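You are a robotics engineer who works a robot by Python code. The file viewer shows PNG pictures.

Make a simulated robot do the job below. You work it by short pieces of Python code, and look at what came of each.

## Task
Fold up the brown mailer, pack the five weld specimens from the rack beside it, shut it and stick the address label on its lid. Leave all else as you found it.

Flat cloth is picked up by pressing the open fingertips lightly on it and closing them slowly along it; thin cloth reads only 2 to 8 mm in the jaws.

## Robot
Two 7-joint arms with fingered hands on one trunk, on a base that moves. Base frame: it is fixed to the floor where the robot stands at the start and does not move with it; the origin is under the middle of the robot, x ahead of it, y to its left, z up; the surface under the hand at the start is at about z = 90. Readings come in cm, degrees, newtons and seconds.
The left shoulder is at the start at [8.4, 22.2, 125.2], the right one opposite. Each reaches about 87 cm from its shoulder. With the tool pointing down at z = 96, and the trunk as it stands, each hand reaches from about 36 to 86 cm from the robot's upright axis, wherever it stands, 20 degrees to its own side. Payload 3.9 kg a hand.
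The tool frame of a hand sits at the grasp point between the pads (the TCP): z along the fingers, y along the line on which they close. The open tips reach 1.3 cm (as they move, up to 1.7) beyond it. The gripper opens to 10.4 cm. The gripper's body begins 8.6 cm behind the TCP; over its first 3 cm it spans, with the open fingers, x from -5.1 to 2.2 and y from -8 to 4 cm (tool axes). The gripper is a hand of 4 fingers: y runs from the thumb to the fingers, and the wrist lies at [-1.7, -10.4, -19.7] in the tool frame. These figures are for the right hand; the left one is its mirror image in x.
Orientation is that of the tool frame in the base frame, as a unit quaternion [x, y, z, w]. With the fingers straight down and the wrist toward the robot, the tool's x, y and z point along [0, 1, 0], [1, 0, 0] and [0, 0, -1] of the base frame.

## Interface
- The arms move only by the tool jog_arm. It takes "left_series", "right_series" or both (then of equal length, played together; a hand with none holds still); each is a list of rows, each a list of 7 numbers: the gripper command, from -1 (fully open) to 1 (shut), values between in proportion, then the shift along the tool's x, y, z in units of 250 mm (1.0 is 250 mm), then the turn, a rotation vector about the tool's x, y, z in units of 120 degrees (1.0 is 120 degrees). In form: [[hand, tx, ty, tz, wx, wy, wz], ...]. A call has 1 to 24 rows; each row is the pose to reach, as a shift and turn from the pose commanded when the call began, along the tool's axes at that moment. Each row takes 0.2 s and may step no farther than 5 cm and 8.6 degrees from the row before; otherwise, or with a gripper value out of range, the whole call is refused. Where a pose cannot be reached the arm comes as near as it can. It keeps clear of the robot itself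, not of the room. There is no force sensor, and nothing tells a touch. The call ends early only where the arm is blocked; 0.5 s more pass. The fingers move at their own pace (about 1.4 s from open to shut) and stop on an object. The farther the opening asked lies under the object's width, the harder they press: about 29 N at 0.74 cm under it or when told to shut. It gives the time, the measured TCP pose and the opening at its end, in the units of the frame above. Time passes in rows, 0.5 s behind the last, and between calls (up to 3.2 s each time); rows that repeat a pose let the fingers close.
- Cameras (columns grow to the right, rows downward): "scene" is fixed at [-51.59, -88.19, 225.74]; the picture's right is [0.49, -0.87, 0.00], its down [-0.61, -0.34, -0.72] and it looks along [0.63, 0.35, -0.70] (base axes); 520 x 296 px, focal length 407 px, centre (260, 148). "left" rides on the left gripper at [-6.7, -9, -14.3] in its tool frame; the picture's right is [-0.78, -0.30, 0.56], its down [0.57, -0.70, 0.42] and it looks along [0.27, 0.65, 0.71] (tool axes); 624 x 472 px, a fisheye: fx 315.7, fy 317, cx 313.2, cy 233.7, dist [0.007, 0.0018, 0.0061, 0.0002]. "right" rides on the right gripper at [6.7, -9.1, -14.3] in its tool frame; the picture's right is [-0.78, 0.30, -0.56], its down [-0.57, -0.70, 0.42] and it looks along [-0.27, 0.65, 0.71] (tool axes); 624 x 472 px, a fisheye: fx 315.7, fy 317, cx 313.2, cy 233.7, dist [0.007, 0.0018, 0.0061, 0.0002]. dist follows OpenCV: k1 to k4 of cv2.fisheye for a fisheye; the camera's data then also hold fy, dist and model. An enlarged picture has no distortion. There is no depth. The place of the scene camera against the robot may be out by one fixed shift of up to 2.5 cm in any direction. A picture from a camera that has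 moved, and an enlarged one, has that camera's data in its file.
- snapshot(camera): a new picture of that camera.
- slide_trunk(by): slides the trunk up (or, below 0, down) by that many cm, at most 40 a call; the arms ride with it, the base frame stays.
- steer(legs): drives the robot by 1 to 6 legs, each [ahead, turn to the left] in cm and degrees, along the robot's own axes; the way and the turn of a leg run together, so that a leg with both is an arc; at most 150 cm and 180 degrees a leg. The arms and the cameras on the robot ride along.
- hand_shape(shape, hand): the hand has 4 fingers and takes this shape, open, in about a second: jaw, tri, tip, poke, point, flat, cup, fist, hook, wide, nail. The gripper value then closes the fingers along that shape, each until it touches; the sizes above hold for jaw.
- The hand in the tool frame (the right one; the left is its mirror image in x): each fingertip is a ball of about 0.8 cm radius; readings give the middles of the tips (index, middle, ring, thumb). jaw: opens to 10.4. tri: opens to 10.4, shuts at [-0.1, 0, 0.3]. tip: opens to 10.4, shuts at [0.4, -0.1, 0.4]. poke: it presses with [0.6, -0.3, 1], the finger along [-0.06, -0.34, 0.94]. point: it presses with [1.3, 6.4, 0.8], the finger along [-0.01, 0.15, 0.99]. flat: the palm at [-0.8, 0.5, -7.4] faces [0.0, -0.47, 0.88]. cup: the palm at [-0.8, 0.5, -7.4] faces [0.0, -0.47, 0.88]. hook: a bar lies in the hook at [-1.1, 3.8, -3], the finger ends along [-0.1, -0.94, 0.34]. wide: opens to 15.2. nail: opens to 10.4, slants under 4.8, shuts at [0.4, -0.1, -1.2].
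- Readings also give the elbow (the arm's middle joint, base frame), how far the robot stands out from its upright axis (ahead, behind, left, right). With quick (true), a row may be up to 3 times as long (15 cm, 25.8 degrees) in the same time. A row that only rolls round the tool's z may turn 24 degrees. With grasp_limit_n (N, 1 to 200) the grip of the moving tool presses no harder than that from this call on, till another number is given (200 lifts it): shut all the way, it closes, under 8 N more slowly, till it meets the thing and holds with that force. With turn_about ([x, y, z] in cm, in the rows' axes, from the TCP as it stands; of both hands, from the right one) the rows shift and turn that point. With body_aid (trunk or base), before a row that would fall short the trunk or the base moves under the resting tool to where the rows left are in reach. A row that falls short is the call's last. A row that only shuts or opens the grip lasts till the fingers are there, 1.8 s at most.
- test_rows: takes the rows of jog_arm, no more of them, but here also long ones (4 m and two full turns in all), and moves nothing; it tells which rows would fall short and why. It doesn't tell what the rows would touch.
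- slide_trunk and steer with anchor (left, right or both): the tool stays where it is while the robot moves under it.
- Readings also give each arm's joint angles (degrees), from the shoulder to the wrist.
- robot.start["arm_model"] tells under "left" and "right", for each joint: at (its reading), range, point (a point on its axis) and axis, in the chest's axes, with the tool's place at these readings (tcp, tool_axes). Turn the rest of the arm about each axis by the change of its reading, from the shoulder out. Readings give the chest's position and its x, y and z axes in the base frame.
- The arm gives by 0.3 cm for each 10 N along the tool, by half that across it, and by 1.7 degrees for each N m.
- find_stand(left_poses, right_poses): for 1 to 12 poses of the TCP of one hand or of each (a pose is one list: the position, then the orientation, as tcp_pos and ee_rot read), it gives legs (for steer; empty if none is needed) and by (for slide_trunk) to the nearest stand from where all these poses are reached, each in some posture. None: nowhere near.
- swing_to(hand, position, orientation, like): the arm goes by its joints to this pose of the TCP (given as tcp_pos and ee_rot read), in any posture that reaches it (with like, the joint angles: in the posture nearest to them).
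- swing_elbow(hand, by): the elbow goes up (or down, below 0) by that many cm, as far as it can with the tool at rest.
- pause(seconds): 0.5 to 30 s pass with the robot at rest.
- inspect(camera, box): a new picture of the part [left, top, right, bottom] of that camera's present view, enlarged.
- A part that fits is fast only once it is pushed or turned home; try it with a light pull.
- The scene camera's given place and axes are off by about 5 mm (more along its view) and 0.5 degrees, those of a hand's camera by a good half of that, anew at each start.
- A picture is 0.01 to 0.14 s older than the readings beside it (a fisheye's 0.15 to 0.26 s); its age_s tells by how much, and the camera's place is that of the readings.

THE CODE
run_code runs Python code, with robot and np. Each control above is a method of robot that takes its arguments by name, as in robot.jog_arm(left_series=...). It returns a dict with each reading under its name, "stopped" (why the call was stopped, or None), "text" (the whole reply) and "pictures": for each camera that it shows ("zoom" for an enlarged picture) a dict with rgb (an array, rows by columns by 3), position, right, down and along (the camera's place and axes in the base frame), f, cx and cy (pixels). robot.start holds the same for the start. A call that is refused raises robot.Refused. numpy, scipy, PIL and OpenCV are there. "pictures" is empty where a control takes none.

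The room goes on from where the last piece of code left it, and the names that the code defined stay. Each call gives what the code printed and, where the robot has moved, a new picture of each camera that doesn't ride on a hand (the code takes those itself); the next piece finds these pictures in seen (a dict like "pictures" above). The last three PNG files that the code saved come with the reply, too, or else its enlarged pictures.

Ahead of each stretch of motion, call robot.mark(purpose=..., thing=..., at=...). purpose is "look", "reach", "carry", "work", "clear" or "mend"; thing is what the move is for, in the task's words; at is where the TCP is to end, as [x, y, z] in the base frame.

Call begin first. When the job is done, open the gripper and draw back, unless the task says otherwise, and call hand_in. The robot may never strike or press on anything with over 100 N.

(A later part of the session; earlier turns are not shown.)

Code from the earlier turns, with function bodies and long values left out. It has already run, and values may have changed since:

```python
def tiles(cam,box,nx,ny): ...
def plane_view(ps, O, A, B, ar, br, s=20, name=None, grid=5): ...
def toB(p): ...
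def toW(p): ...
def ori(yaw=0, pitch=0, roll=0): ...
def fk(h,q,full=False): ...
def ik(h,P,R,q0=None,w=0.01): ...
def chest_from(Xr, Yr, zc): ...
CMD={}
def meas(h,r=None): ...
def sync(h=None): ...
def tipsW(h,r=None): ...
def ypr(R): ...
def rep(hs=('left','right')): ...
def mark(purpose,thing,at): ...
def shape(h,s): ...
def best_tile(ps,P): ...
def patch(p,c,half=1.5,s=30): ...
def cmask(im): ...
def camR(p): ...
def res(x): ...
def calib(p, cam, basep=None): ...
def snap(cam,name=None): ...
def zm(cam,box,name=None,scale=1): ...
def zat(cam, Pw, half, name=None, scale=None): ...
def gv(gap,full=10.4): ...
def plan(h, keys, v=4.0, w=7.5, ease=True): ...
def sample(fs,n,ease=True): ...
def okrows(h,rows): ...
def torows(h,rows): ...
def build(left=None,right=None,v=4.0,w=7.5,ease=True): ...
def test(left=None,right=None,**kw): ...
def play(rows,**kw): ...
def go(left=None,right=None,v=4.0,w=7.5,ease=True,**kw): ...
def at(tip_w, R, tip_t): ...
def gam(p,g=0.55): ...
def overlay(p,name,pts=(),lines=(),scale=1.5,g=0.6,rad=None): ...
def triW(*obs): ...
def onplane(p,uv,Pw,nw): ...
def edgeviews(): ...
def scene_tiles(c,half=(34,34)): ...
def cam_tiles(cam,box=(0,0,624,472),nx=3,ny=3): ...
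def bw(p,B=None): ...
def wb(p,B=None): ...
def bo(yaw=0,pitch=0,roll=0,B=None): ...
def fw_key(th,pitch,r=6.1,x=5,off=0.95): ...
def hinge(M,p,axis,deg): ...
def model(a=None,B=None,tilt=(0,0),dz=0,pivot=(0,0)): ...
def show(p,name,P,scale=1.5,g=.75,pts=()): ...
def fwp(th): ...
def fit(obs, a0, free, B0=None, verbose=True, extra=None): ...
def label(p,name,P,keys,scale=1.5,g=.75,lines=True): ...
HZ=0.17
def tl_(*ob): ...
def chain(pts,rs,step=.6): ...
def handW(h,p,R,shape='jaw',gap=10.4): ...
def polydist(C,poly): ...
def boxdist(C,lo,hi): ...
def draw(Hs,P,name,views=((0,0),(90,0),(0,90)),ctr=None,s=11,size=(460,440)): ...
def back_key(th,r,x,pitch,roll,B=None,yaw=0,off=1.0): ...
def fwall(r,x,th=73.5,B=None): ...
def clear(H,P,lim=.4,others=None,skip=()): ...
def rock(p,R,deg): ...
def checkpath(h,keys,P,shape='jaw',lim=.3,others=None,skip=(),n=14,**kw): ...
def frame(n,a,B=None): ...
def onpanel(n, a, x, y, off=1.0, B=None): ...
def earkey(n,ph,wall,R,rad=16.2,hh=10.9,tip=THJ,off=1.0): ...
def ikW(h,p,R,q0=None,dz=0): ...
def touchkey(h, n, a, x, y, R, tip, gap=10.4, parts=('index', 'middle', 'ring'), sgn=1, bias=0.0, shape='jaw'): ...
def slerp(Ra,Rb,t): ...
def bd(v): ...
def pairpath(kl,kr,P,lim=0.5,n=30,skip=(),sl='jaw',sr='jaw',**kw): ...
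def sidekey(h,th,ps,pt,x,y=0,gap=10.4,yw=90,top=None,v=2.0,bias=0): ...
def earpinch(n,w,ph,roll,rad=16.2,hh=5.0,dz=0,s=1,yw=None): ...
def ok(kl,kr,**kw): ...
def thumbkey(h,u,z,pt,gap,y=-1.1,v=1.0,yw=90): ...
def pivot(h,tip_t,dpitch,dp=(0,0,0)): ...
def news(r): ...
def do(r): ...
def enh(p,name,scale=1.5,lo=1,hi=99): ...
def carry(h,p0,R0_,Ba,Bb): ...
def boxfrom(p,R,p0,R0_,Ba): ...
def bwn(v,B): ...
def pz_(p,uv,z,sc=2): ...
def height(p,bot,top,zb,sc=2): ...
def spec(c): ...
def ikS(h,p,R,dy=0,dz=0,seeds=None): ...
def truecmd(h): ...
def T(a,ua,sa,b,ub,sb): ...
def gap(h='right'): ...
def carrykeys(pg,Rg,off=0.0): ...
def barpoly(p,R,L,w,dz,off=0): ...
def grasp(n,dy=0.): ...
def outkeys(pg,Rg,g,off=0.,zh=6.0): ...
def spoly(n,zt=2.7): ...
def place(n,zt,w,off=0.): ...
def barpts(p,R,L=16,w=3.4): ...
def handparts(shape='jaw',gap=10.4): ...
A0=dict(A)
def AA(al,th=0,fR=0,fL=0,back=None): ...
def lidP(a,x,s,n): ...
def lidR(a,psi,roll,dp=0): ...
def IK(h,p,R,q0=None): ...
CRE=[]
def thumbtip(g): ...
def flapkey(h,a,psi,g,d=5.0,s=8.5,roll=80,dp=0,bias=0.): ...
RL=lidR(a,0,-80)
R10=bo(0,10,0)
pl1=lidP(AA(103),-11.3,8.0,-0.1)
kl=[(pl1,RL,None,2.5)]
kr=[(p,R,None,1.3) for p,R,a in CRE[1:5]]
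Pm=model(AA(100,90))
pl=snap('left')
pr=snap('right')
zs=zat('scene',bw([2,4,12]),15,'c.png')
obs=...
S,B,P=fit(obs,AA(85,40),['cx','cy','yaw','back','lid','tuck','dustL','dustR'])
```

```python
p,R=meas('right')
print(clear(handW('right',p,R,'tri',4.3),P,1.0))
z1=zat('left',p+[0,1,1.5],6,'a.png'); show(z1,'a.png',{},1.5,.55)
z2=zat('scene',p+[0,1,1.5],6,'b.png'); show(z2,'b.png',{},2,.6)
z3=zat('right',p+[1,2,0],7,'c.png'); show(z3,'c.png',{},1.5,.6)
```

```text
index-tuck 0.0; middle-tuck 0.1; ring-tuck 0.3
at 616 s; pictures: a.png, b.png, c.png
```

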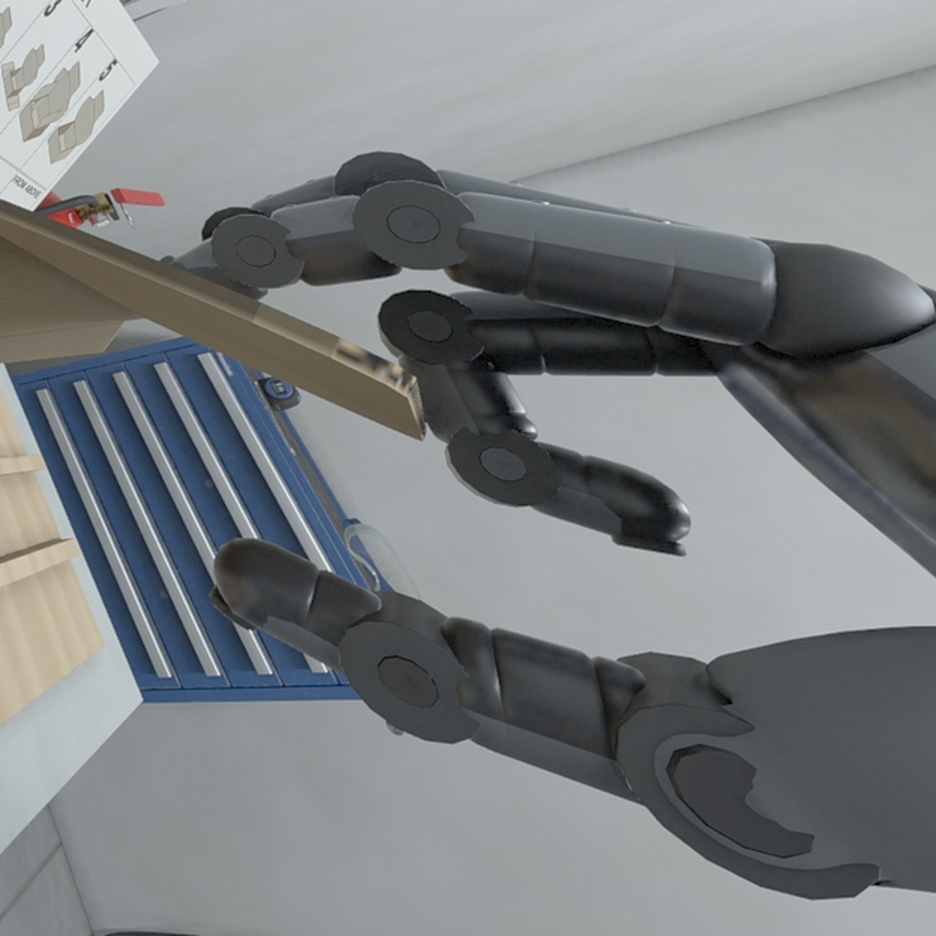

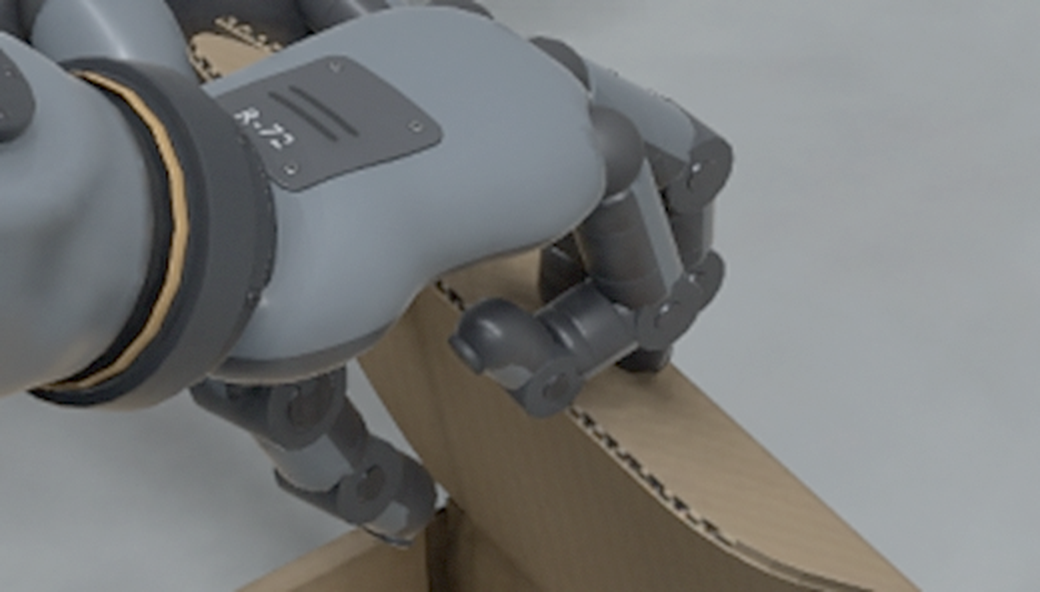

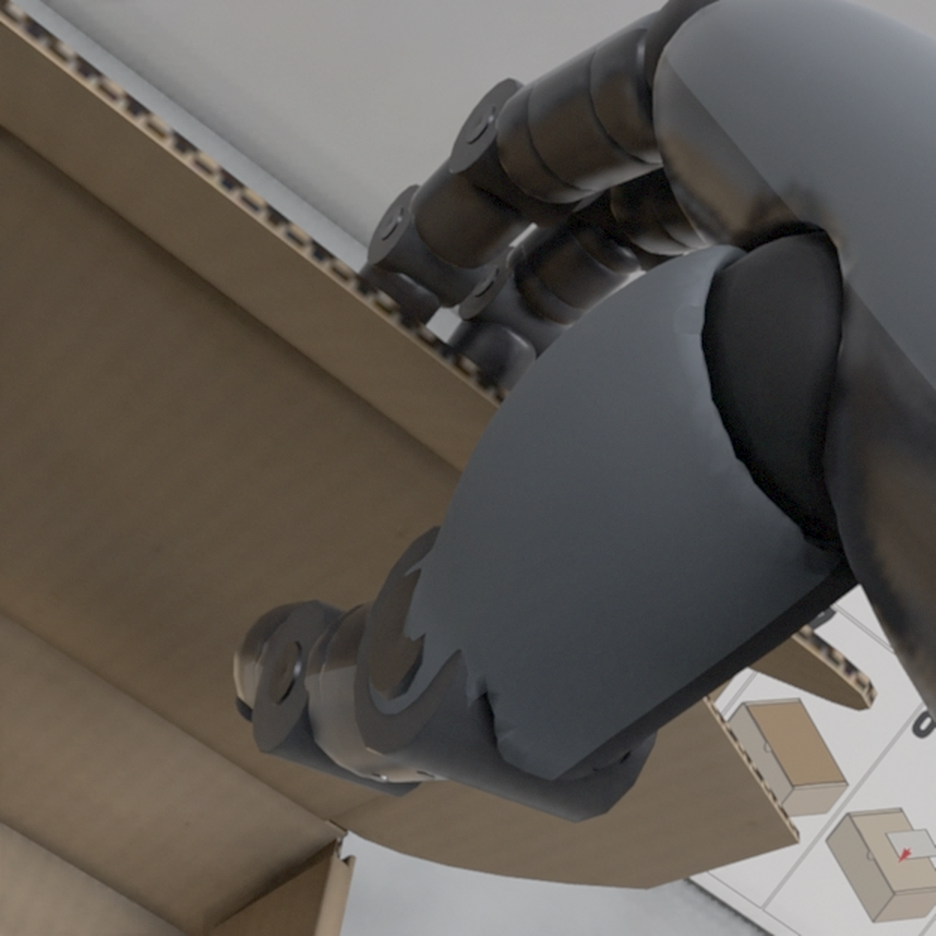

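```python
_model0=model
def model(a=None,B=None,tilt=(0,0),dz=0,pivot=(0,0)):
    P=_model0(a,B,tilt,dz,pivot); b=P['base']; c=b[:4].mean(0); ex=(b[1]-b[0])/23.7; ey=(b[3]-b[0])/14.9; ez=np.cross(ex,ey)
    P['slotF']=np.array([c+ex*x+ey*y+ez*.16 for x,y in [(-11.05,-7.28),(11.05,-7.28),(11.05,7.28),(-11.05,7.28),(-11.05,-7.28)]]); return P
obs=[(pr,1.5,'dustL',5,(158,222)),(pr,1.5,'dustL',6,(250,262)),(pr,1.5,'dustR',5,(614,572)),(pr,1.5,'slotF',3,(172,457)),(pr,1.5,'slotF',2,(390,605)),(pr,1.5,'front',3,(33,569)),
(pl,1.5,'dustL',5,(410,377)),(pl,1.5,'slotF',2,(526,569)),(pl,1.5,'tuck',0,(640,422)),(pl,1.5,'tuck',5,(852,520)),
(zs,2,'dustR',5,(759,352)),(zs,2,'dustR',4,(770,415)),(zs,2,'tuck',1,(665,230)),(zs,2,'slotF',3,(449,284)),(zs,2,'sideR',3,(711,529)),(zs,2,'tuck',4,(553,186))]
S,B,P=fit(obs,AA(85,40),['cx','cy','yaw','back','lid','tuck','dustL','dustR'])
print('alpha',180-S['back']-S['lid'])
BX=B; A0['back']=S['back']
CRE=[]; tip=np.array([0,2.95,.4])
for al,th,pit,r in ((84,30,14,4.4),(83,36,12,5.6),(83,55,14,5.6),(83,75,20,5.5),(84,95,28,5.4),(86,112,36,5.3),(88,128,44,5.3)):
    a=AA(al,th); R=bo(0,pit,0); p=touchkey('right','tuck',a,1,29.4+r,R,tip,4.3,('index','middle'),1,0,'tri'); CRE.append((p,R,a))
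    print(th,np.round(p,2),IK('right',p,R)[1],clear(handW('right',p,R,'tri',4.3),model(a),1.5,handW('left',*meas('left'),'jaw',1.3)),'|',clear(handW('left',*meas('left'),'jaw',1.3),{'tuck':model(a)['tuck']},1.5))
print(CMD['right'][0],meas('right')[0])
```

```text
{'cx': 6.97, 'cy': -5.14, 'yaw': -2.58, 'back': 79.27, 'lid': 20.92, 'tuck': 36.64, 'dustL': 0.15, 'dustR': 4.22} res [0.21 0.13 0.51 0.18 0.46 0.18 0.23 0.2  0.01 0.14 0.11 0.24 0.08 0.03
 0.1  0.27]
alpha 79.80184620800298
30 [ 8.09 -2.62 25.71] [97, 57, -87, 121, 49, -76, 97] e0.0 m23 index-tuck 0.0; middle-tuck 0.1; ring-tuck 1.1 | 
36 [ 8.02 -4.19 26.41] [100, 58, -88, 123, 53, -77, 97] e0.0 m21 index-tuck 0.0; middle-tuck 0.1 | 
55 [ 7.96 -5.58 25.  ] [97, 58, -88, 126, 48, -79, 100] e0.0 m17 index-tuck 0.0; middle-tuck 0.0 | 
75 [ 7.92 -6.33 22.92] [89, 57, -87, 130, 34, -84, 104] e0.0 m14 index-tuck 0.0; middle-tuck 0.0 | 
95 [ 7.93 -6.12 20.75] [25, 6, -40, 119, -27, -88, 44] e0.0 m25 index-tuck 0.0; middle-tuck 0.0 | 
112 [ 7.98 -5.14 19.05] [21, 11, -43, 117, -35, -77, 51] e0.0 m27 index-tuck 0.1; middle-tuck 0.0 | 
128 [ 8.03 -3.9  17.52] [19, 15, -46, 113, -44, -68, 61] e0.0 m31 index-tuck 0.1; middle-tuck 0.0 | 
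[ 8.19528151 -3.09735033 23.22749017] [ 8.19857422 -3.43703374 24.17      ]
at 616 s; pictures: none, as the robot has not moved
```

```python
print(np.round(lidP(S,1,14.45,0),2),np.round(lidP(AA(81),1,14.45,0),2),np.round(lidP(AA(86,back=86),1,14.45,0),2))
CRE=[]
for al,th,pit,r in ((81,30,14,4.2),(81,34,12,5.4),(81,55,14,5.5),(81,75,20,5.4)):
    a=AA(al,th); R=bo(0,pit,0); p=touchkey('right','tuck',a,1,29.4+r,R,tip,4.3,('index','middle'),1,0,'tri'); CRE.append((p,R,a)); print(np.round(p,2))
kr=[(p,R,None,1.0) for p,R,a in CRE]
ok(None,kr)
mark('work','fold the lid tuck flap',kr[-1][0])
go(None,kr)
rep()
Pm=model(AA(81,75))
pl=snap('left'); show(pl,'a.png',Pm)
pr=snap('right'); show(pr,'b.png',Pm)
zs=zat('scene',bw([2,4,12]),15,'c.png'); show(zs,'c.png',Pm,2)
```

```text
[ 8.26  1.09 21.76] [ 8.27  1.39 21.81] [ 8.29  1.77 22.07]
[ 8.05 -3.46 25.35]
[ 8.   -4.55 26.19]
[ 7.93 -6.1  24.72]
[ 7.9  -6.78 22.66]
left tcp [-4.13  3.5  15.45] ypr [  1.1 -12.5 -80.1] dev [ 0.15 -0.21  0.03] 0.6 gap 1.32 jaw
   tips(tool) [[-0.79, 1.41, 0.42], [1.13, 1.41, 0.36], [3.11, 1.54, 0.07], [-0.03, -1.64, 0.3]] 
   tips(W) [[-3.61, 5.04, 15.84], [-3.99, 4.62, 14.0], [-4.6, 4.33, 12.11], [-3.79, 1.9, 15.78]] 
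   q [42.2, 62.6, -47.3, 96.5, 124.3, -20.0, 40.2] elbow [-39. -38.  27.]
right tcp [ 7.82 -6.86 23.05] ypr [-2.7 20.6 -0.3] dev [-0.09 -0.08  0.39] 0.7 gap 4.28 tri
   tips(tool) [[0.94, 2.71, 0.38], [-1.12, 2.98, 0.41], [-3.03, -0.74, -5.28], [-0.08, -2.99, 0.24]] 
   tips(W) [[7.01, -4.15, 23.64], [9.08, -3.98, 23.72], [10.7, -9.56, 27.74], [7.77, -9.58, 21.77]] 
   q [64.5, 46.5, -64.5, 128.1, 20.8, -96.5, 87.3] elbow [ 42. -29.  30.]
at 618 s; pictures: scene, a.png, b.png, c.png
```

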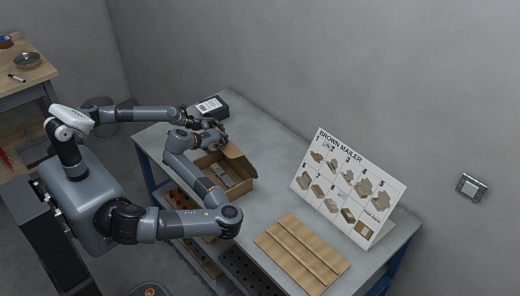

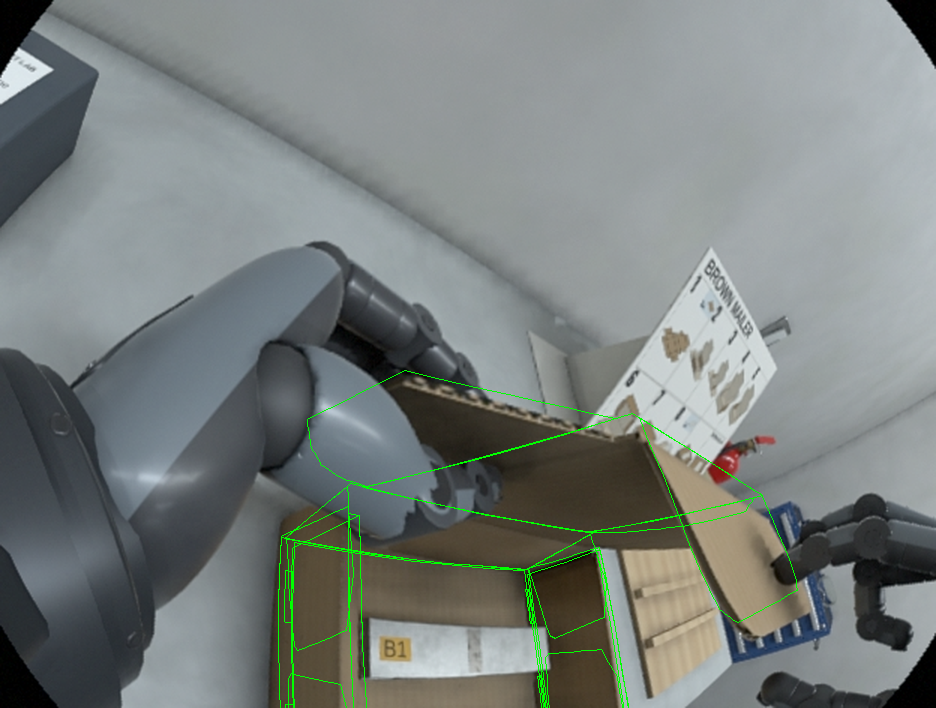

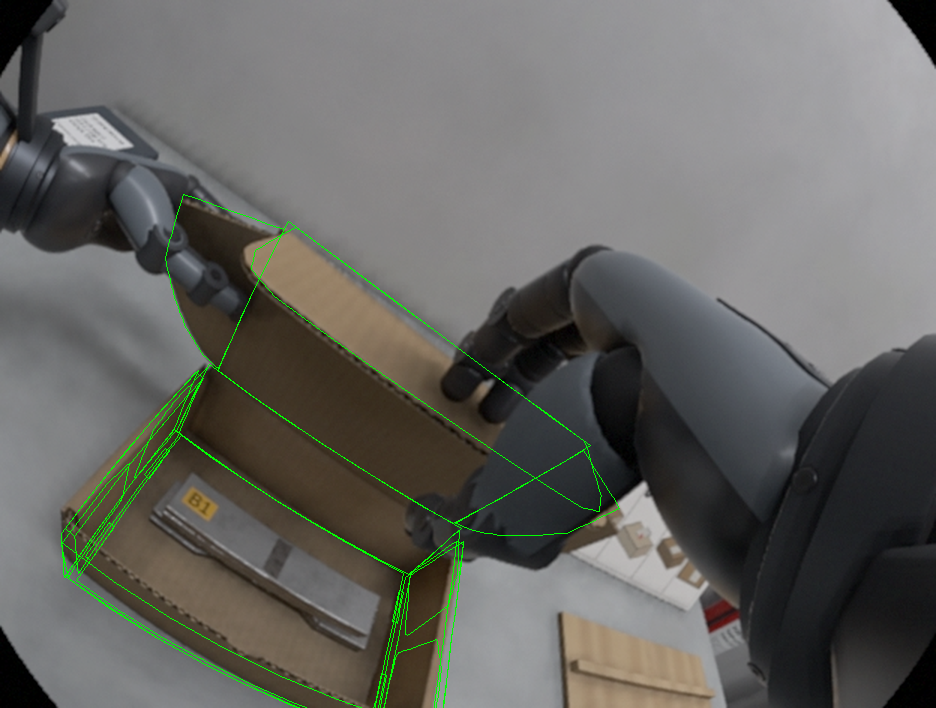

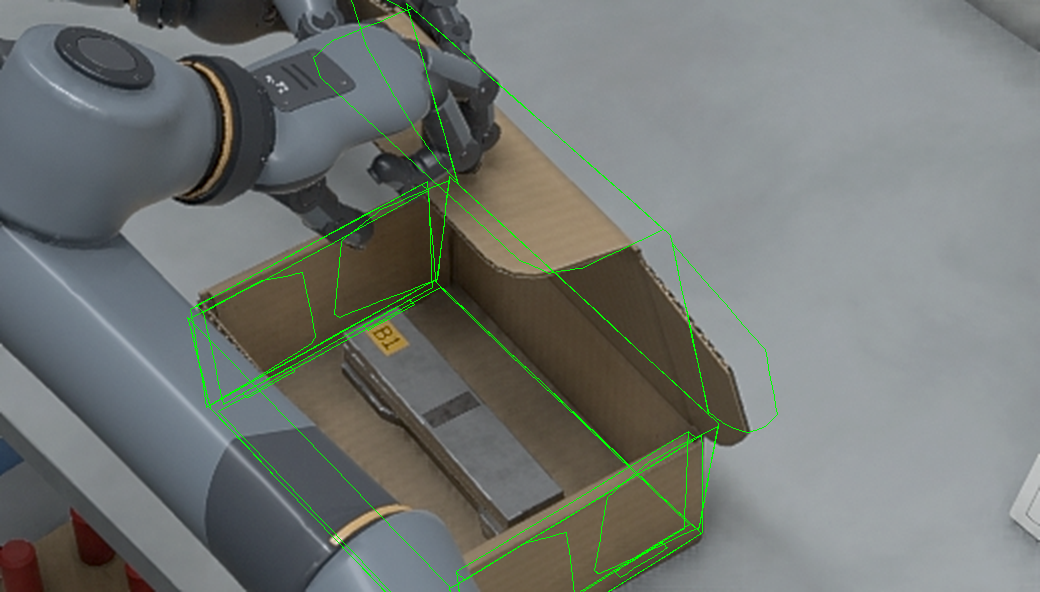

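```python
show(pl,'a.png',{},g=.6); show(pr,'b.png',{},g=.6); show(zs,'c.png',{},2,g=.7)
obs=[(pr,1.5,'dustL',5,(184,201)),(pr,1.5,'slotF',3,(180,428)),(pr,1.5,'slotF',2,(402,580)),(pr,1.5,'front',3,(65,511)),(pr,1.5,'tuck',0,(291,234)),
(pl,1.5,'dustL',5,(408,378)),(pl,1.5,'slotF',2,(527,573)),(pl,1.5,'tuck',0,(641,436)),
(zs,2,'dustR',5,(733,372)),(zs,2,'dustR',4,(748,432)),(zs,2,'tuck',1,(633,247)),(zs,2,'slotF',3,(452,283)),(zs,2,'sideR',3,(701,532)),(zs,2,'front',3,(199,297)),(zs,2,'tuck',4,(487,262))]
S,B,P=fit(obs,AA(80,65),['cx','cy','yaw','back','lid','tuck','dustL','dustR'])
print('alpha',180-S['back']-S['lid'])
show(pl,'a.png',P); show(pr,'b.png',P); show(zs,'c.png',P,2)
def tipsin(h,n,S,B=None):
    y0={'lid':14.95,'tuck':29.4}.get(n,14.95); Fm=np.linalg.inv(frame(n,S,B)); return np.round([(Fm@np.r_[t,1])[:3]-[0,y0,HZ] for t in tipsW(h)],2)
print(tipsin('left','lid',S,B),tipsin('right','tuck',S,B))
```

```text
{'cx': 6.68, 'cy': -4.77, 'yaw': -5.91, 'back': 83.29, 'lid': 19.79, 'tuck': 65.39, 'dustL': 1.51, 'dustR': 0.74} res [0.25 0.73 0.39 0.48 0.1  0.11 0.13 0.02 0.1  0.14 0.05 0.23 0.3  0.19
 0.03]
alpha 76.91097346594995
[[-11.24   7.92  -2.22]
 [-11.58   6.23  -1.37]
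 [-12.16   4.48  -0.59]
 [-11.11   8.58   0.85]] [[ 0.26  4.7  -1.03]
 [ 2.3   4.35 -1.18]
 [ 4.49 10.42 -4.05]
 [ 1.57  9.54  1.86]]
at 618 s; pictures: a.png, b.png, c.png
```

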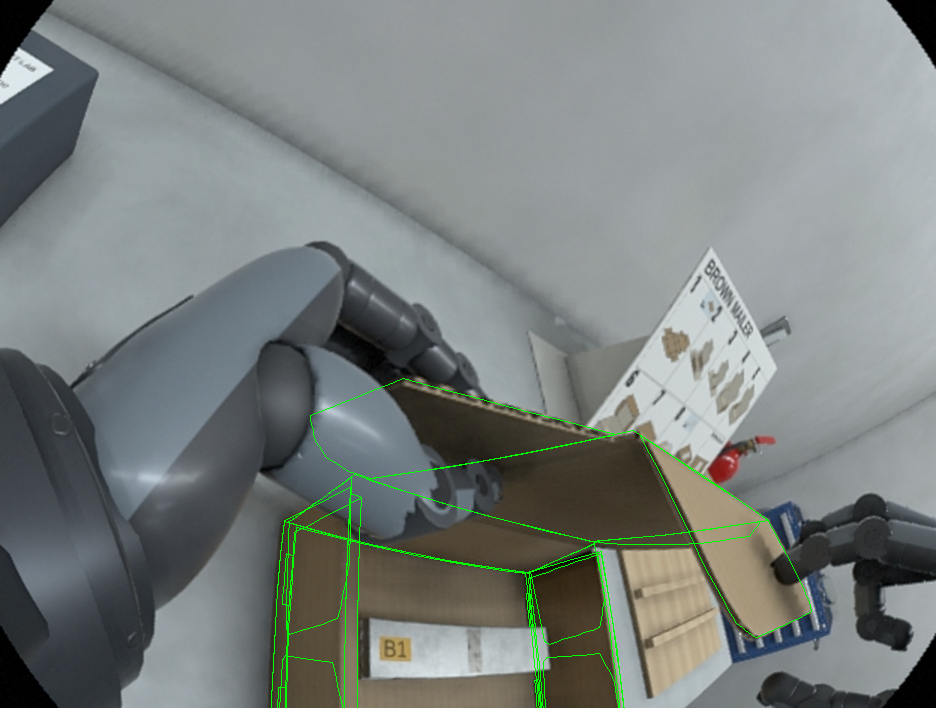

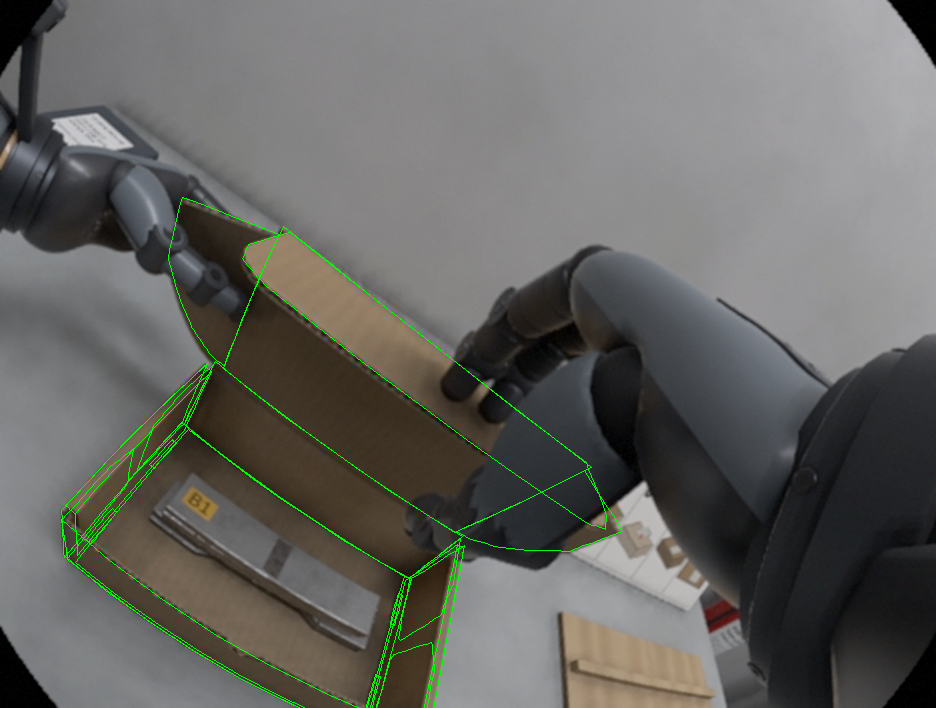

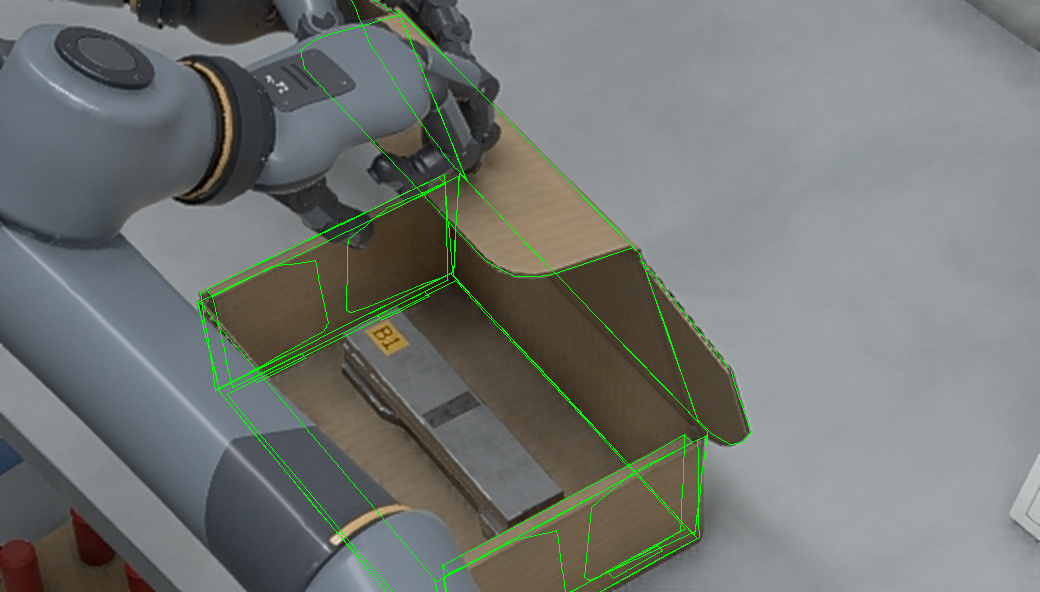

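```python
BX=B; A0['back']=S['back']
CRE=[]; q=None
for al,th,pit,r in ((77,88,33,4.6),(78,108,46,4.6),(79,122,55,4.6),(80,133,61,4.6)):
    a=AA(al,th); R=bo(2,pit,0); p=touchkey('right','tuck',a,1.3,29.4+r,R,tip,4.3,('index','middle'),1,0,'tri'); CRE.append((p,R,a))
    HL=handW('left',lidP(a,-11.4,7.8,0),lidR(a,0,-80),'jaw',1.3)
    print(th,np.round(p,2),ikS('right',p,R),clear(handW('right',p,R,'tri',4.3),model(a),1.5,HL),'|',clear(HL,{'tuck':model(a)['tuck']},1.5))
kr=[(p,R,None,1.0) for p,R,a in CRE]
kl=[(lidP(AA(al),-11.4,7.8,n),lidR(AA(al),0,-80)) for al,n in ((78,-.25),(79.5,0))]
print([np.round(k[0],2) for k in kl],CMD['left'][0],CMD['right'][0])
ok(kl,kr)
mark('work','fold the lid tuck flap',kr[-1][0])
go(kl,kr,w=5.5)
rep()
Pm=model(AA(80,128))
pl=snap('left'); show(pl,'a.png',Pm)
pr=snap('right'); show(pr,'b.png',Pm)
zs=zat('scene',bw([2,4,12]),15,'c.png'); show(zs,'c.png',Pm,2)
```

```text
88 [ 7.83 -7.21 20.45] [21, 6, -43, 120, -36, -84, 46] e0.0 m24 index-tuck 0.0; middle-tuck 0.0 | 
108 [ 7.9  -6.38 18.44] [15, 13, -47, 116, -50, -69, 60] e0.0 m27 index-tuck 0.1; middle-tuck 0.0 | 
122 [ 8.   -5.38 17.18] [13, 17, -49, 111, -62, -62, 74] e0.0 m33 index-tuck 0.1; middle-tuck 0.0 | 
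133 [ 8.09 -4.41 16.37] [14, 19, -49, 106, -71, -59, 84] e0.0 m38 index-tuck 0.1; middle-tuck 0.0 | 
[array([-3.94,  3.31, 15.3 ]), array([-3.95,  3.27, 15.29])] [-4.27115111  3.70418777 15.42384505] [ 7.90129549 -6.7848224  22.65740143]
left tcp [-3.95  3.29 15.34] ypr [ -6.   10.9 -79.8] dev [-0.    0.02  0.05] 0.4 gap 1.27 jaw
   tips(tool) [[-0.79, 1.45, 0.42], [1.16, 1.47, 0.42], [3.03, 1.36, -0.05], [0.03, -1.55, 0.28]] 
   tips(W) [[-3.27, 4.52, 16.3], [-3.57, 4.93, 14.42], [-4.33, 5.24, 12.68], [-3.84, 1.77, 14.97]] 
   q [29.2, 44.4, -23.0, 86.0, 128.4, -36.8, 0.4] elbow [-34. -39.  19.]
right tcp [ 8.14 -4.54 16.54] ypr [-3.8 61.2 -0.5] dev [ 0.05 -0.13  0.17] 0.4 gap 4.22 tri
   tips(tool) [[0.94, 2.71, 0.38], [-1.17, 2.86, 0.39], [-3.0, -0.73, -5.37], [-0.08, -2.99, 0.24]] 
   tips(W) [[7.31, -2.84, 18.73], [9.42, -2.91, 18.86], [10.76, -9.8, 18.5], [8.14, -5.78, 13.81]] 
   q [59.3, 42.2, -93.5, 110.8, -38.3, -94.7, 111.5] elbow [ 41. -30.  25.]
at 621 s; pictures: scene, a.png, b.png, c.png
```

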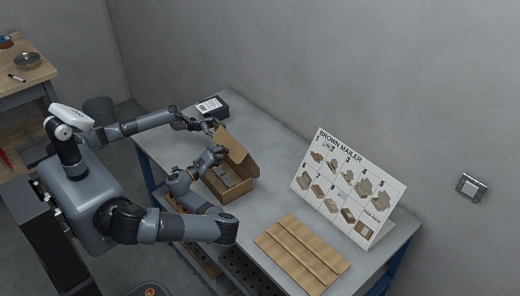

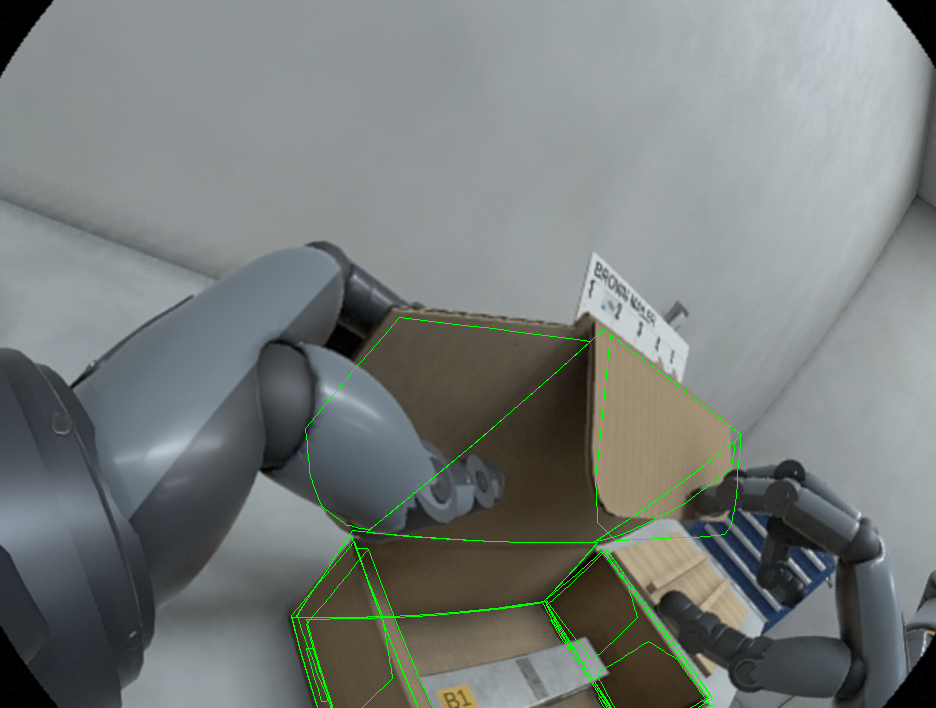

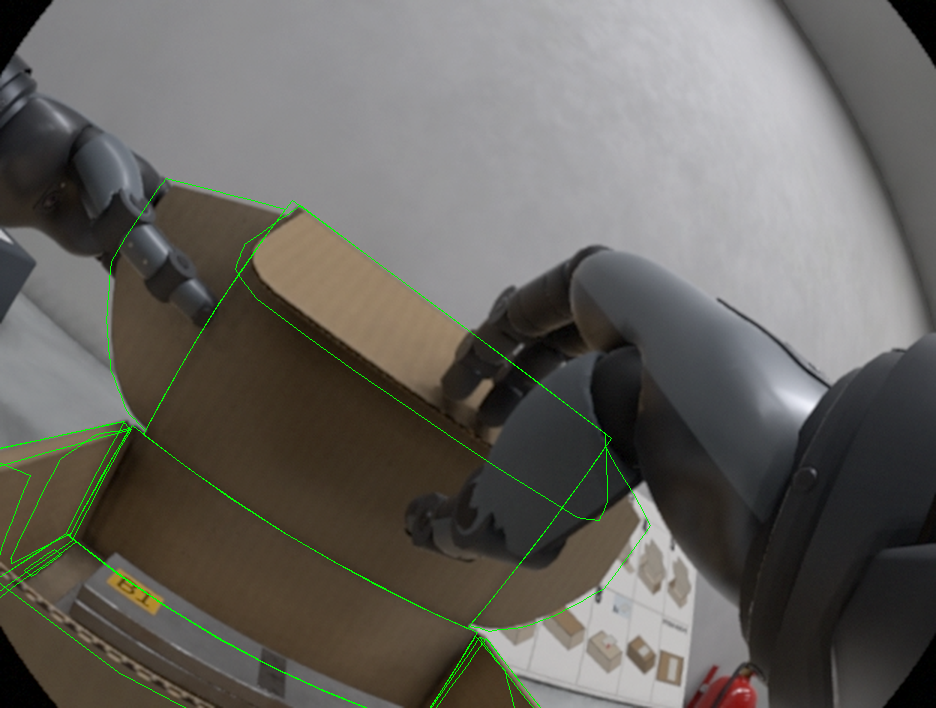

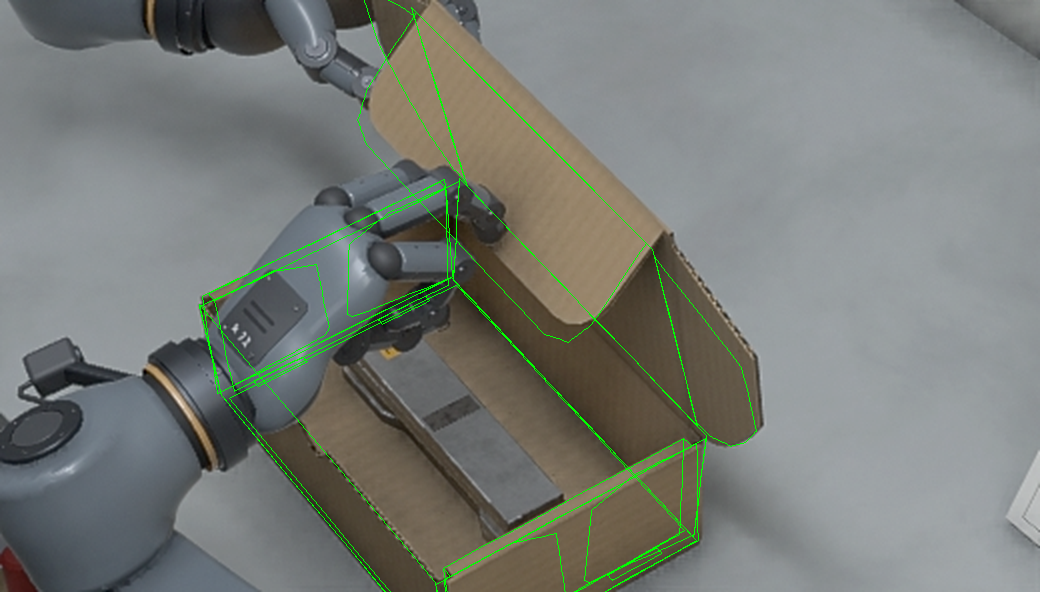

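```python
obs=[(pr,1.5,'dustL',5,(168,180)),(pr,1.5,'dustR',5,(641,517)),(pr,1.5,'tuck',0,(300,209)),(pr,1.5,'back',3,(130,421)),(pr,1.5,'back',2,(480,630)),
(pl,1.5,'dustL',5,(393,308)),(pl,1.5,'slotF',2,(545,602)),(pl,1.5,'tuck',0,(594,318)),(pl,1.5,'tuck',1,(737,428)),(pl,1.5,'sideL',3,(293,614)),
(zs,2,'dustR',5,(757,357)),(zs,2,'dustR',4,(762,425)),(zs,2,'tuck',1,(665,232)),(zs,2,'sideR',3,(701,534)),(zs,2,'front',3,(201,297)),(zs,2,'front',2,(440,580))]
S,B,P=fit(obs,AA(83,125),['cx','cy','yaw','back','lid','tuck','dustL','dustR'])
print('alpha',180-S['back']-S['lid'])
show(pl,'a.png',P); show(pr,'b.png',P); show(zs,'c.png',P,2)
print(tipsin('left','lid',S,B),tipsin('right','tuck',S,B))
```

```text
{'cx': 6.63, 'cy': -4.55, 'yaw': -6.0, 'back': 85.48, 'lid': 10.57, 'tuck': 3450.95, 'dustL': 3.1, 'dustR': -1.81} res [0.06 0.21 0.09 0.17 0.23 0.08 0.37 0.11 0.36 0.23 0.08 0.13 0.2  0.19
 0.22 0.12]
alpha 83.95627913478538
[[-10.79   8.61  -0.86]
 [-11.13   6.7   -1.04]
 [-11.92   4.94  -1.08]
 [-11.07   7.58   2.07]] [[  0.51  -0.23  -5.77]
 [  2.61  -0.25  -5.57]
 [  4.66  -4.   -11.15]
 [  1.64   2.   -11.  ]]
at 621 s; pictures: a.png, b.png, c.png
```

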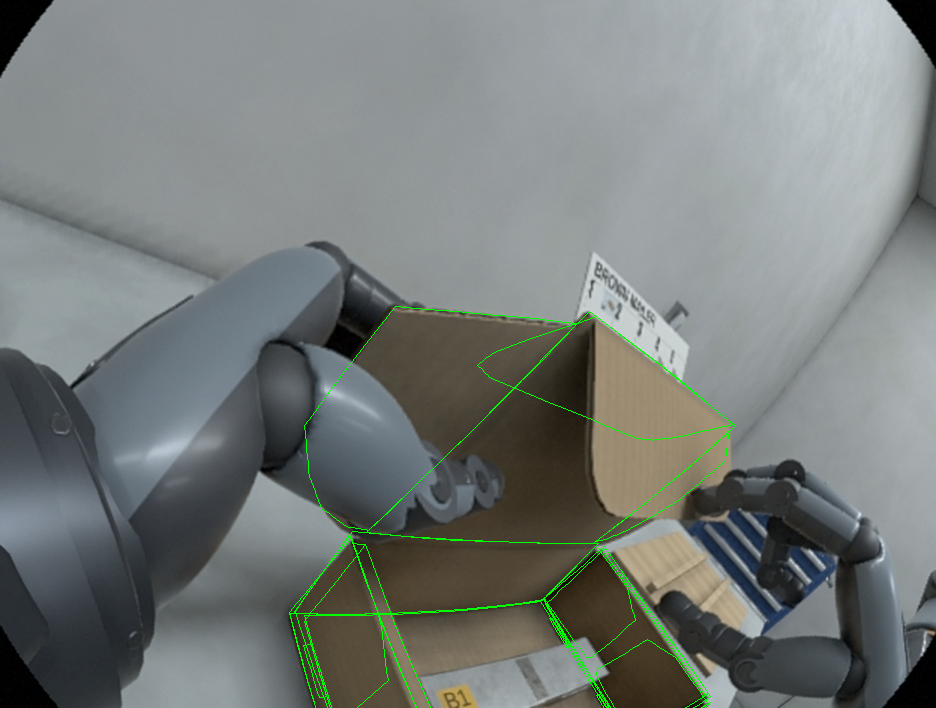

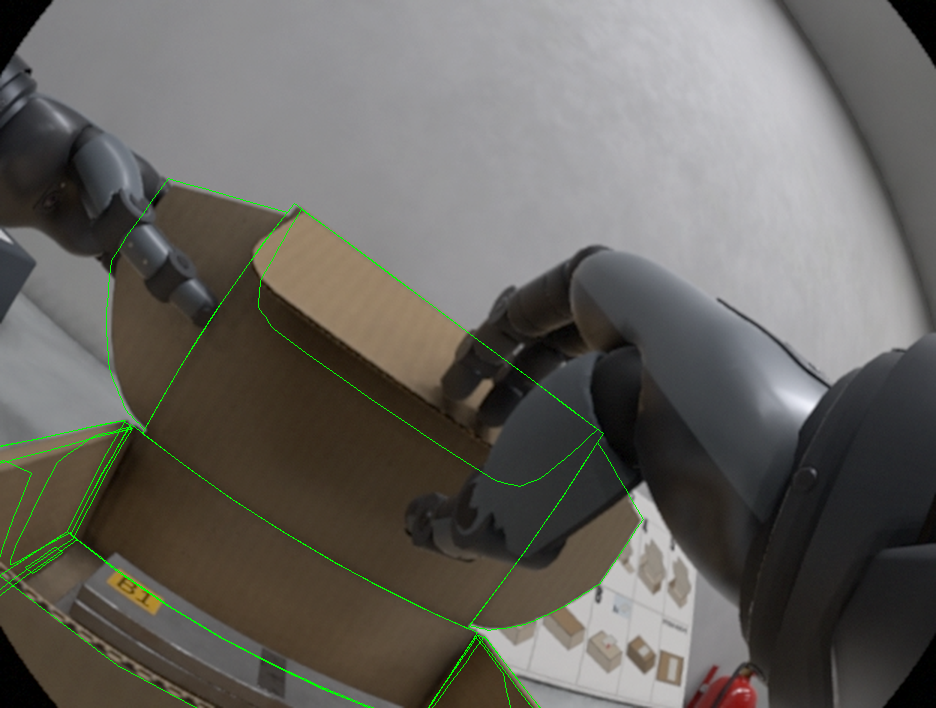

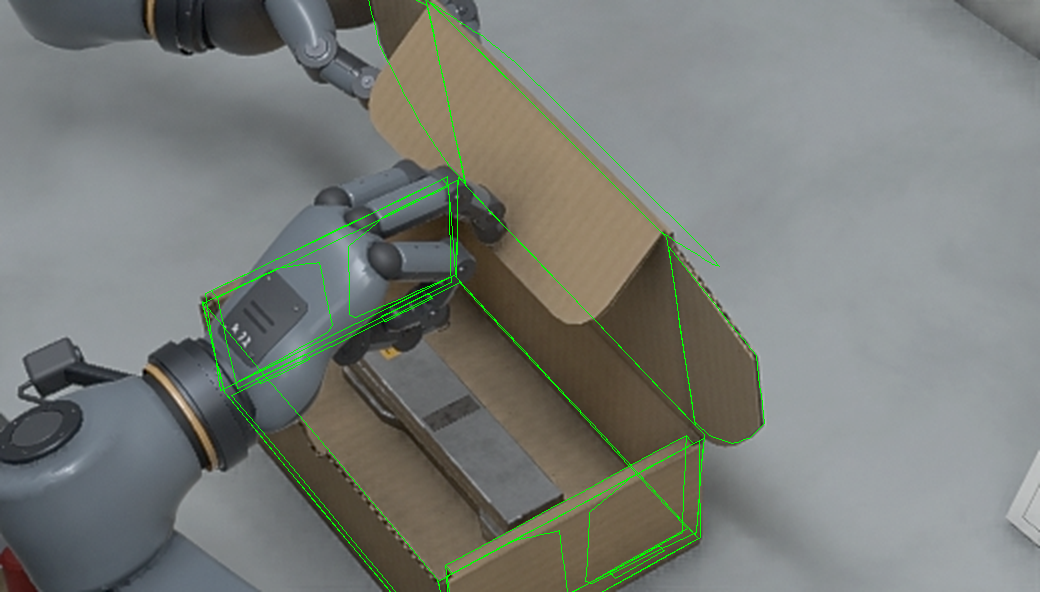

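```python
BX=B; A0['back']=85.5; A0['dustL']=0
G=4.8
def tk(al,th,pit,r,x=1.3,yw=2,bias=0.):
    a=AA(al,th); R=bo(yw,pit,0); return at(onpanel('tuck',a,x,29.4+r,1.0+bias),R,tip),R
k1=tk(84,108,52,6.3,2.5); k2=tk(84,88,45,8.3,6)
FR=[]; q=[26,22,8,83,93,-59,12]
for al,ph,psi,d in ((90,0,-25,5.0),(83,12,-24,5.1),(82,32,-18,5.4),(82,50,-6,5.4),(82,68,10,5.1),(82,82,21,4.7),(82,94,28,4.5)):
    a=AA(al,58,ph,0); p,R=flapkey('right',a,psi,G,d,8.0); q,s=IK('right',p,R,q); FR.append((p,R,a))
    print(al,ph,np.round(wb(p),1),s,clear(handW('right',p,R,'tri',G),model(a),1.0))
p0,R0,a0=FR[0]
pre=p0+bd([0.3,0.9,0])
Rm=slerp(k2[1],R0,.55)
kr=[(*k1,None,1.6),(*k2,None,2.5),(bw([17,-4.5,21]),Rm,gv(G)),(bw([23.5,4,17.5]),slerp(k2[1],R0,.92)),(bw([22.5,12.0,16.2]),R0),(pre,R0,None,2.5)]
kl=[(lidP(AA(86),-11.2,7.8,0),lidR(AA(86),0,-80))]
print(np.round(wb(pre),1))
for th in (58,): pairpath(kl,kr,model(AA(90,th)),.7,50,sr='tri',skip=('dustL',))
ok(kl,kr)
draw([handW('left',*kl[0],'jaw',1.3),handW('right',pre,R0,'tri',G)],model(a0),'a.png',ctr=bw([8,3,14]),s=9)
draw([handW('right',*FR[3][:2],'tri',G)],model(FR[3][2]),'b.png',ctr=bw([12,3,14]),s=11)
draw([handW('right',*FR[-1][:2],'tri',G)],model(FR[-1][2]),'c.png',ctr=bw([12,3,14]),s=11)
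```

```text
90 0 [17.4 13.4 15.7] [12, 26, -10, 103, 36, -26, 77] e0.0 m41 thumb-dustR 0.0
83 12 [17.7 10.6 16.1] [6, 29, -11, 107, 38, -17, 73] e0.0 m37 thumb-dustR 0.0
82 32 [17.1  7.9 15.7] [5, 42, -17, 110, 47, -9, 74] e0.0 m34 thumb-dustR 0.0
82 50 [15.6  6.6 15.6] [7, 26, 0, 108, 82, -38, 30] e0.0 m36 thumb-dustR 0.0
82 68 [13.2  5.8 15.5] [16, 24, 4, 97, 93, -58, 18] e0.0 m46 thumb-dustR 0.0
82 82 [11.4  5.5 15.4] [23, 25, 2, 88, 99, -67, 12] e0.0 m47 index-lid 0.5; index-dustR 0.8; middle-lid 0.6; middle-dustR 0.8; thumb-dustR 0.0
82 94 [10.1  5.4 15.4] [29, 26, -1, 81, 103, -72, 8] e0.0 m42 index-lid 0.1; middle-lid 0.3; thumb-dustR 0.0
[17.7 14.3 15.7]
  t=0.00 L [-11.3   6.7  15.3] index-lid -0.8; middle-lid -0.5; ring-lid 0.3 | R [ 1.4  0.3 16.4] 
  t=0.02 L [-11.3   6.7  15.3] index-lid -0.8; middle-lid -0.5; ring-lid 0.3 | R [ 1.5 -0.1 16.7] 
  t=0.04 L [-11.3   6.7  15.3] index-lid -0.9; middle-lid -0.5; ring-lid 0.3 | R [ 1.7 -0.5 17.1] 
  t=0.06 L [-11.3   6.7  15.3] index-lid -0.9; middle-lid -0.4; ring-lid 0.3 | R [ 1.9 -0.9 17.5] 
  t=0.08 L [-11.3   6.7  15.3] index-lid -0.9; middle-lid -0.4; ring-lid 0.3 | R [ 2.2 -1.3 17.9] 
  t=0.10 L [-11.3   6.8  15.3] index-lid -0.9; middle-lid -0.4; ring-lid 0.3 | R [ 2.5 -1.7 18.3] 
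  t=0.12 L [-11.3   6.8  15.3] index-lid -0.9; middle-lid -0.4; ring-lid 0.3 | R [ 3.  -2.2 18.7] 
  t=0.14 L [-11.3   6.8  15.3] index-lid -0.8; middle-lid -0.4; ring-lid 0.4 | R [ 3.6 -2.8 19.3] 
  t=0.16 L [-11.3   6.8  15.3] index-lid -0.8; middle-lid -0.4; ring-lid 0.4 | R [ 4.4 -3.4 19.9] 
  t=0.18 L [-11.3   6.8  15.3] index-lid -0.8; middle-lid -0.4; ring-lid 0.4 | R [ 5.1 -3.8 20.3] 
  t=0.20 L [-11.3   6.8  15.3] index-lid -0.8; middle-lid -0.4; ring-lid 0.4 | R [ 5.9 -4.1 20.6] 
  t=0.22 L [-11.3   6.9  15.3] index-lid -0.8; middle-lid -0.4; ring-lid 0.4 | R [ 6.5 -4.3 20.7] 
  t=0.24 L [-11.3   6.9  15.3] index-lid -0.7; middle-lid -0.4; ring-lid 0.4 | R [ 7.2 -4.4 20.7] 
  t=0.27 L [-11.3   6.9  15.3] index-lid -0.7; middle-lid -0.4; ring-lid 0.4 | R [ 7.8 -4.4 20.8] 
  t=0.29 L [-11.3   6.9  15.3] index-lid -0.7; middle-lid -0.3; ring-lid 0.4 | R [ 8.5 -4.5 20.8] 
  t=0.31 L [-11.3   6.9  15.3] index-lid -0.7; middle-lid -0.3; ring-lid 0.4 | R [ 9.2 -4.6 20.8] 
  t=0.33 L [-11.3   6.9  15.3] index-lid -0.7; middle-lid -0.3; ring-lid 0.4 | R [ 9.8 -4.6 20.9] 
  t=0.35 L [-11.3   7.   15.3] index-lid -0.7; middle-lid -0.3; ring-lid 0.4 | R [10.5 -4.7 20.9] 
  t=0.37 L [-11.3   7.   15.3] index-lid -0.6; middle-lid -0.3; ring-lid 0.4 | R [11.2 -4.7 20.9] 
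  t=0.39 L [-11.3   7.   15.3] index-lid -0.6; middle-lid -0.3; ring-lid 0.4 | R [11.8 -4.7 20.9] 
  t=0.41 L [-11.3   7.   15.3] index-lid -0.6; middle-lid -0.3; ring-lid 0.4 | R [12.5 -4.7 20.9] 
  t=0.43 L [-11.3   7.   15.3] index-lid -0.6; middle-lid -0.3; ring-lid 0.4 | R [13.2 -4.7 21. ] 
  t=0.45 L [-11.3   7.   15.4] index-lid -0.6; middle-lid -0.2; ring-lid 0.4 | R [13.9 -4.7 21. ] 
  t=0.47 L [-11.3   7.1  15.4] index-lid -0.5; middle-lid -0.2; ring-lid 0.4 | R [14.5 -4.7 21. ] 
  t=0.49 L [-11.3   7.1  15.4] index-lid -0.5; middle-lid -0.2; ring-lid 0.4 | R [15.2 -4.6 21. ] 
  t=0.51 L [-11.3   7.1  15.4] index-lid -0.5; middle-lid -0.2; ring-lid 0.4 | R [15.9 -4.6 21. ] 
  t=0.53 L [-11.3   7.1  15.4] index-lid -0.5; middle-lid -0.2; ring-lid 0.4 | R [16.5 -4.5 21. ] 
  t=0.55 L [-11.3   7.1  15.4] index-lid -0.5; middle-lid -0.2; ring-lid 0.4 | R [17.2 -4.5 21. ] 
  t=0.57 L [-11.3   7.1  15.4] index-lid -0.4; middle-lid -0.2; ring-lid 0.4 | R [17.9 -4.2 20.9] 
  t=0.59 L [-11.3   7.2  15.4] index-lid -0.4; middle-lid -0.2; ring-lid 0.4 | R [18.7 -3.8 20.7] 
  t=0.61 L [-11.3   7.2  15.4] index-lid -0.4; middle-lid -0.1; ring-lid 0.4 | R [19.5 -3.3 20.4] 
  t=0.63 L [-11.2   7.2  15.4] index-lid -0.4; middle-lid -0.1; ring-lid 0.5 | R [20.3 -2.6 20.1] 
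  t=0.65 L [-11.2   7.2  15.4] index-lid -0.4; middle-lid -0.1; ring-lid 0.5 | R [21.1 -1.7 19.7] 
  t=0.67 L [-11.2   7.2  15.4] index-lid -0.4; middle-lid -0.1; ring-lid 0.5 | R [21.8 -0.8 19.3] 
  t=0.69 L [-11.2   7.2  15.4] index-lid -0.3; middle-lid -0.1; ring-lid 0.5 | R [22.5  0.1 18.9] 
  t=0.71 L [-11.2   7.3  15.4] index-lid -0.3; middle-lid -0.1; ring-lid 0.5 | R [23.   1.1 18.5] 
  t=0.73 L [-11.2   7.3  15.4] index-lid -0.3; middle-lid -0.1; ring-lid 0.5 | R [23.3  2.2 18.1] 
  t=0.76 L [-11.2   7.3  15.4] index-lid -0.3; middle-lid -0.1; ring-lid 0.5 | R [23.5  3.2 17.7] 
  t=0.78 L [-11.2   7.3  15.4] index-lid -0.3; middle-lid -0.0; ring-lid 0.5 | R [23.5  4.2 17.4] 
  t=0.80 L [-11.2   7.3  15.4] index-lid -0.2; middle-lid -0.0; ring-lid 0.5 | R [23.3  5.6 17.2] 
  t=0.82 L [-11.2   7.3  15.4] index-lid -0.2; middle-lid -0.0; ring-lid 0.5 | R [23.1  7.2 16.9] 
  t=0.84 L [-11.2   7.4  15.4] index-lid -0.2; middle-lid -0.0; ring-lid 0.5 | R [22.9  9.  16.6] 
  t=0.86 L [-11.2   7.4  15.4] index-lid -0.2; middle-lid 0.0; ring-lid 0.5 | R [22.7 10.6 16.4] 
  t=0.88 L [-11.2   7.4  15.4] index-lid -0.2; middle-lid 0.0; ring-lid 0.5 | R [22.5 11.8 16.2] 
  t=0.90 L [-11.2   7.4  15.4] index-lid -0.2; middle-lid 0.0; ring-lid 0.5 | R [22.3 12.5 16.1] 
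  t=0.92 L [-11.2   7.4  15.4] index-lid -0.1; middle-lid 0.0; ring-lid 0.5 | R [21.8 13.2 16. ] 
  t=0.94 L [-11.2   7.4  15.4] index-lid -0.1; middle-lid 0.1; ring-lid 0.5 | R [21.  13.7 15.9] 
  t=0.96 L [-11.2   7.5  15.4] index-lid -0.1; middle-lid 0.1; ring-lid 0.5 | R [20.  14.1 15.8] 
  t=0.98 L [-11.2   7.5  15.4] index-lid -0.1; middle-lid 0.1; ring-lid 0.5 | R [18.9 14.3 15.7] 
  t=1.00 L [-11.2   7.5  15.4] index-lid -0.1; middle-lid 0.1; ring-lid 0.6 | R [17.7 14.3 15.7]
at 621 s; pictures: scene, a.png, b.png, c.png
```

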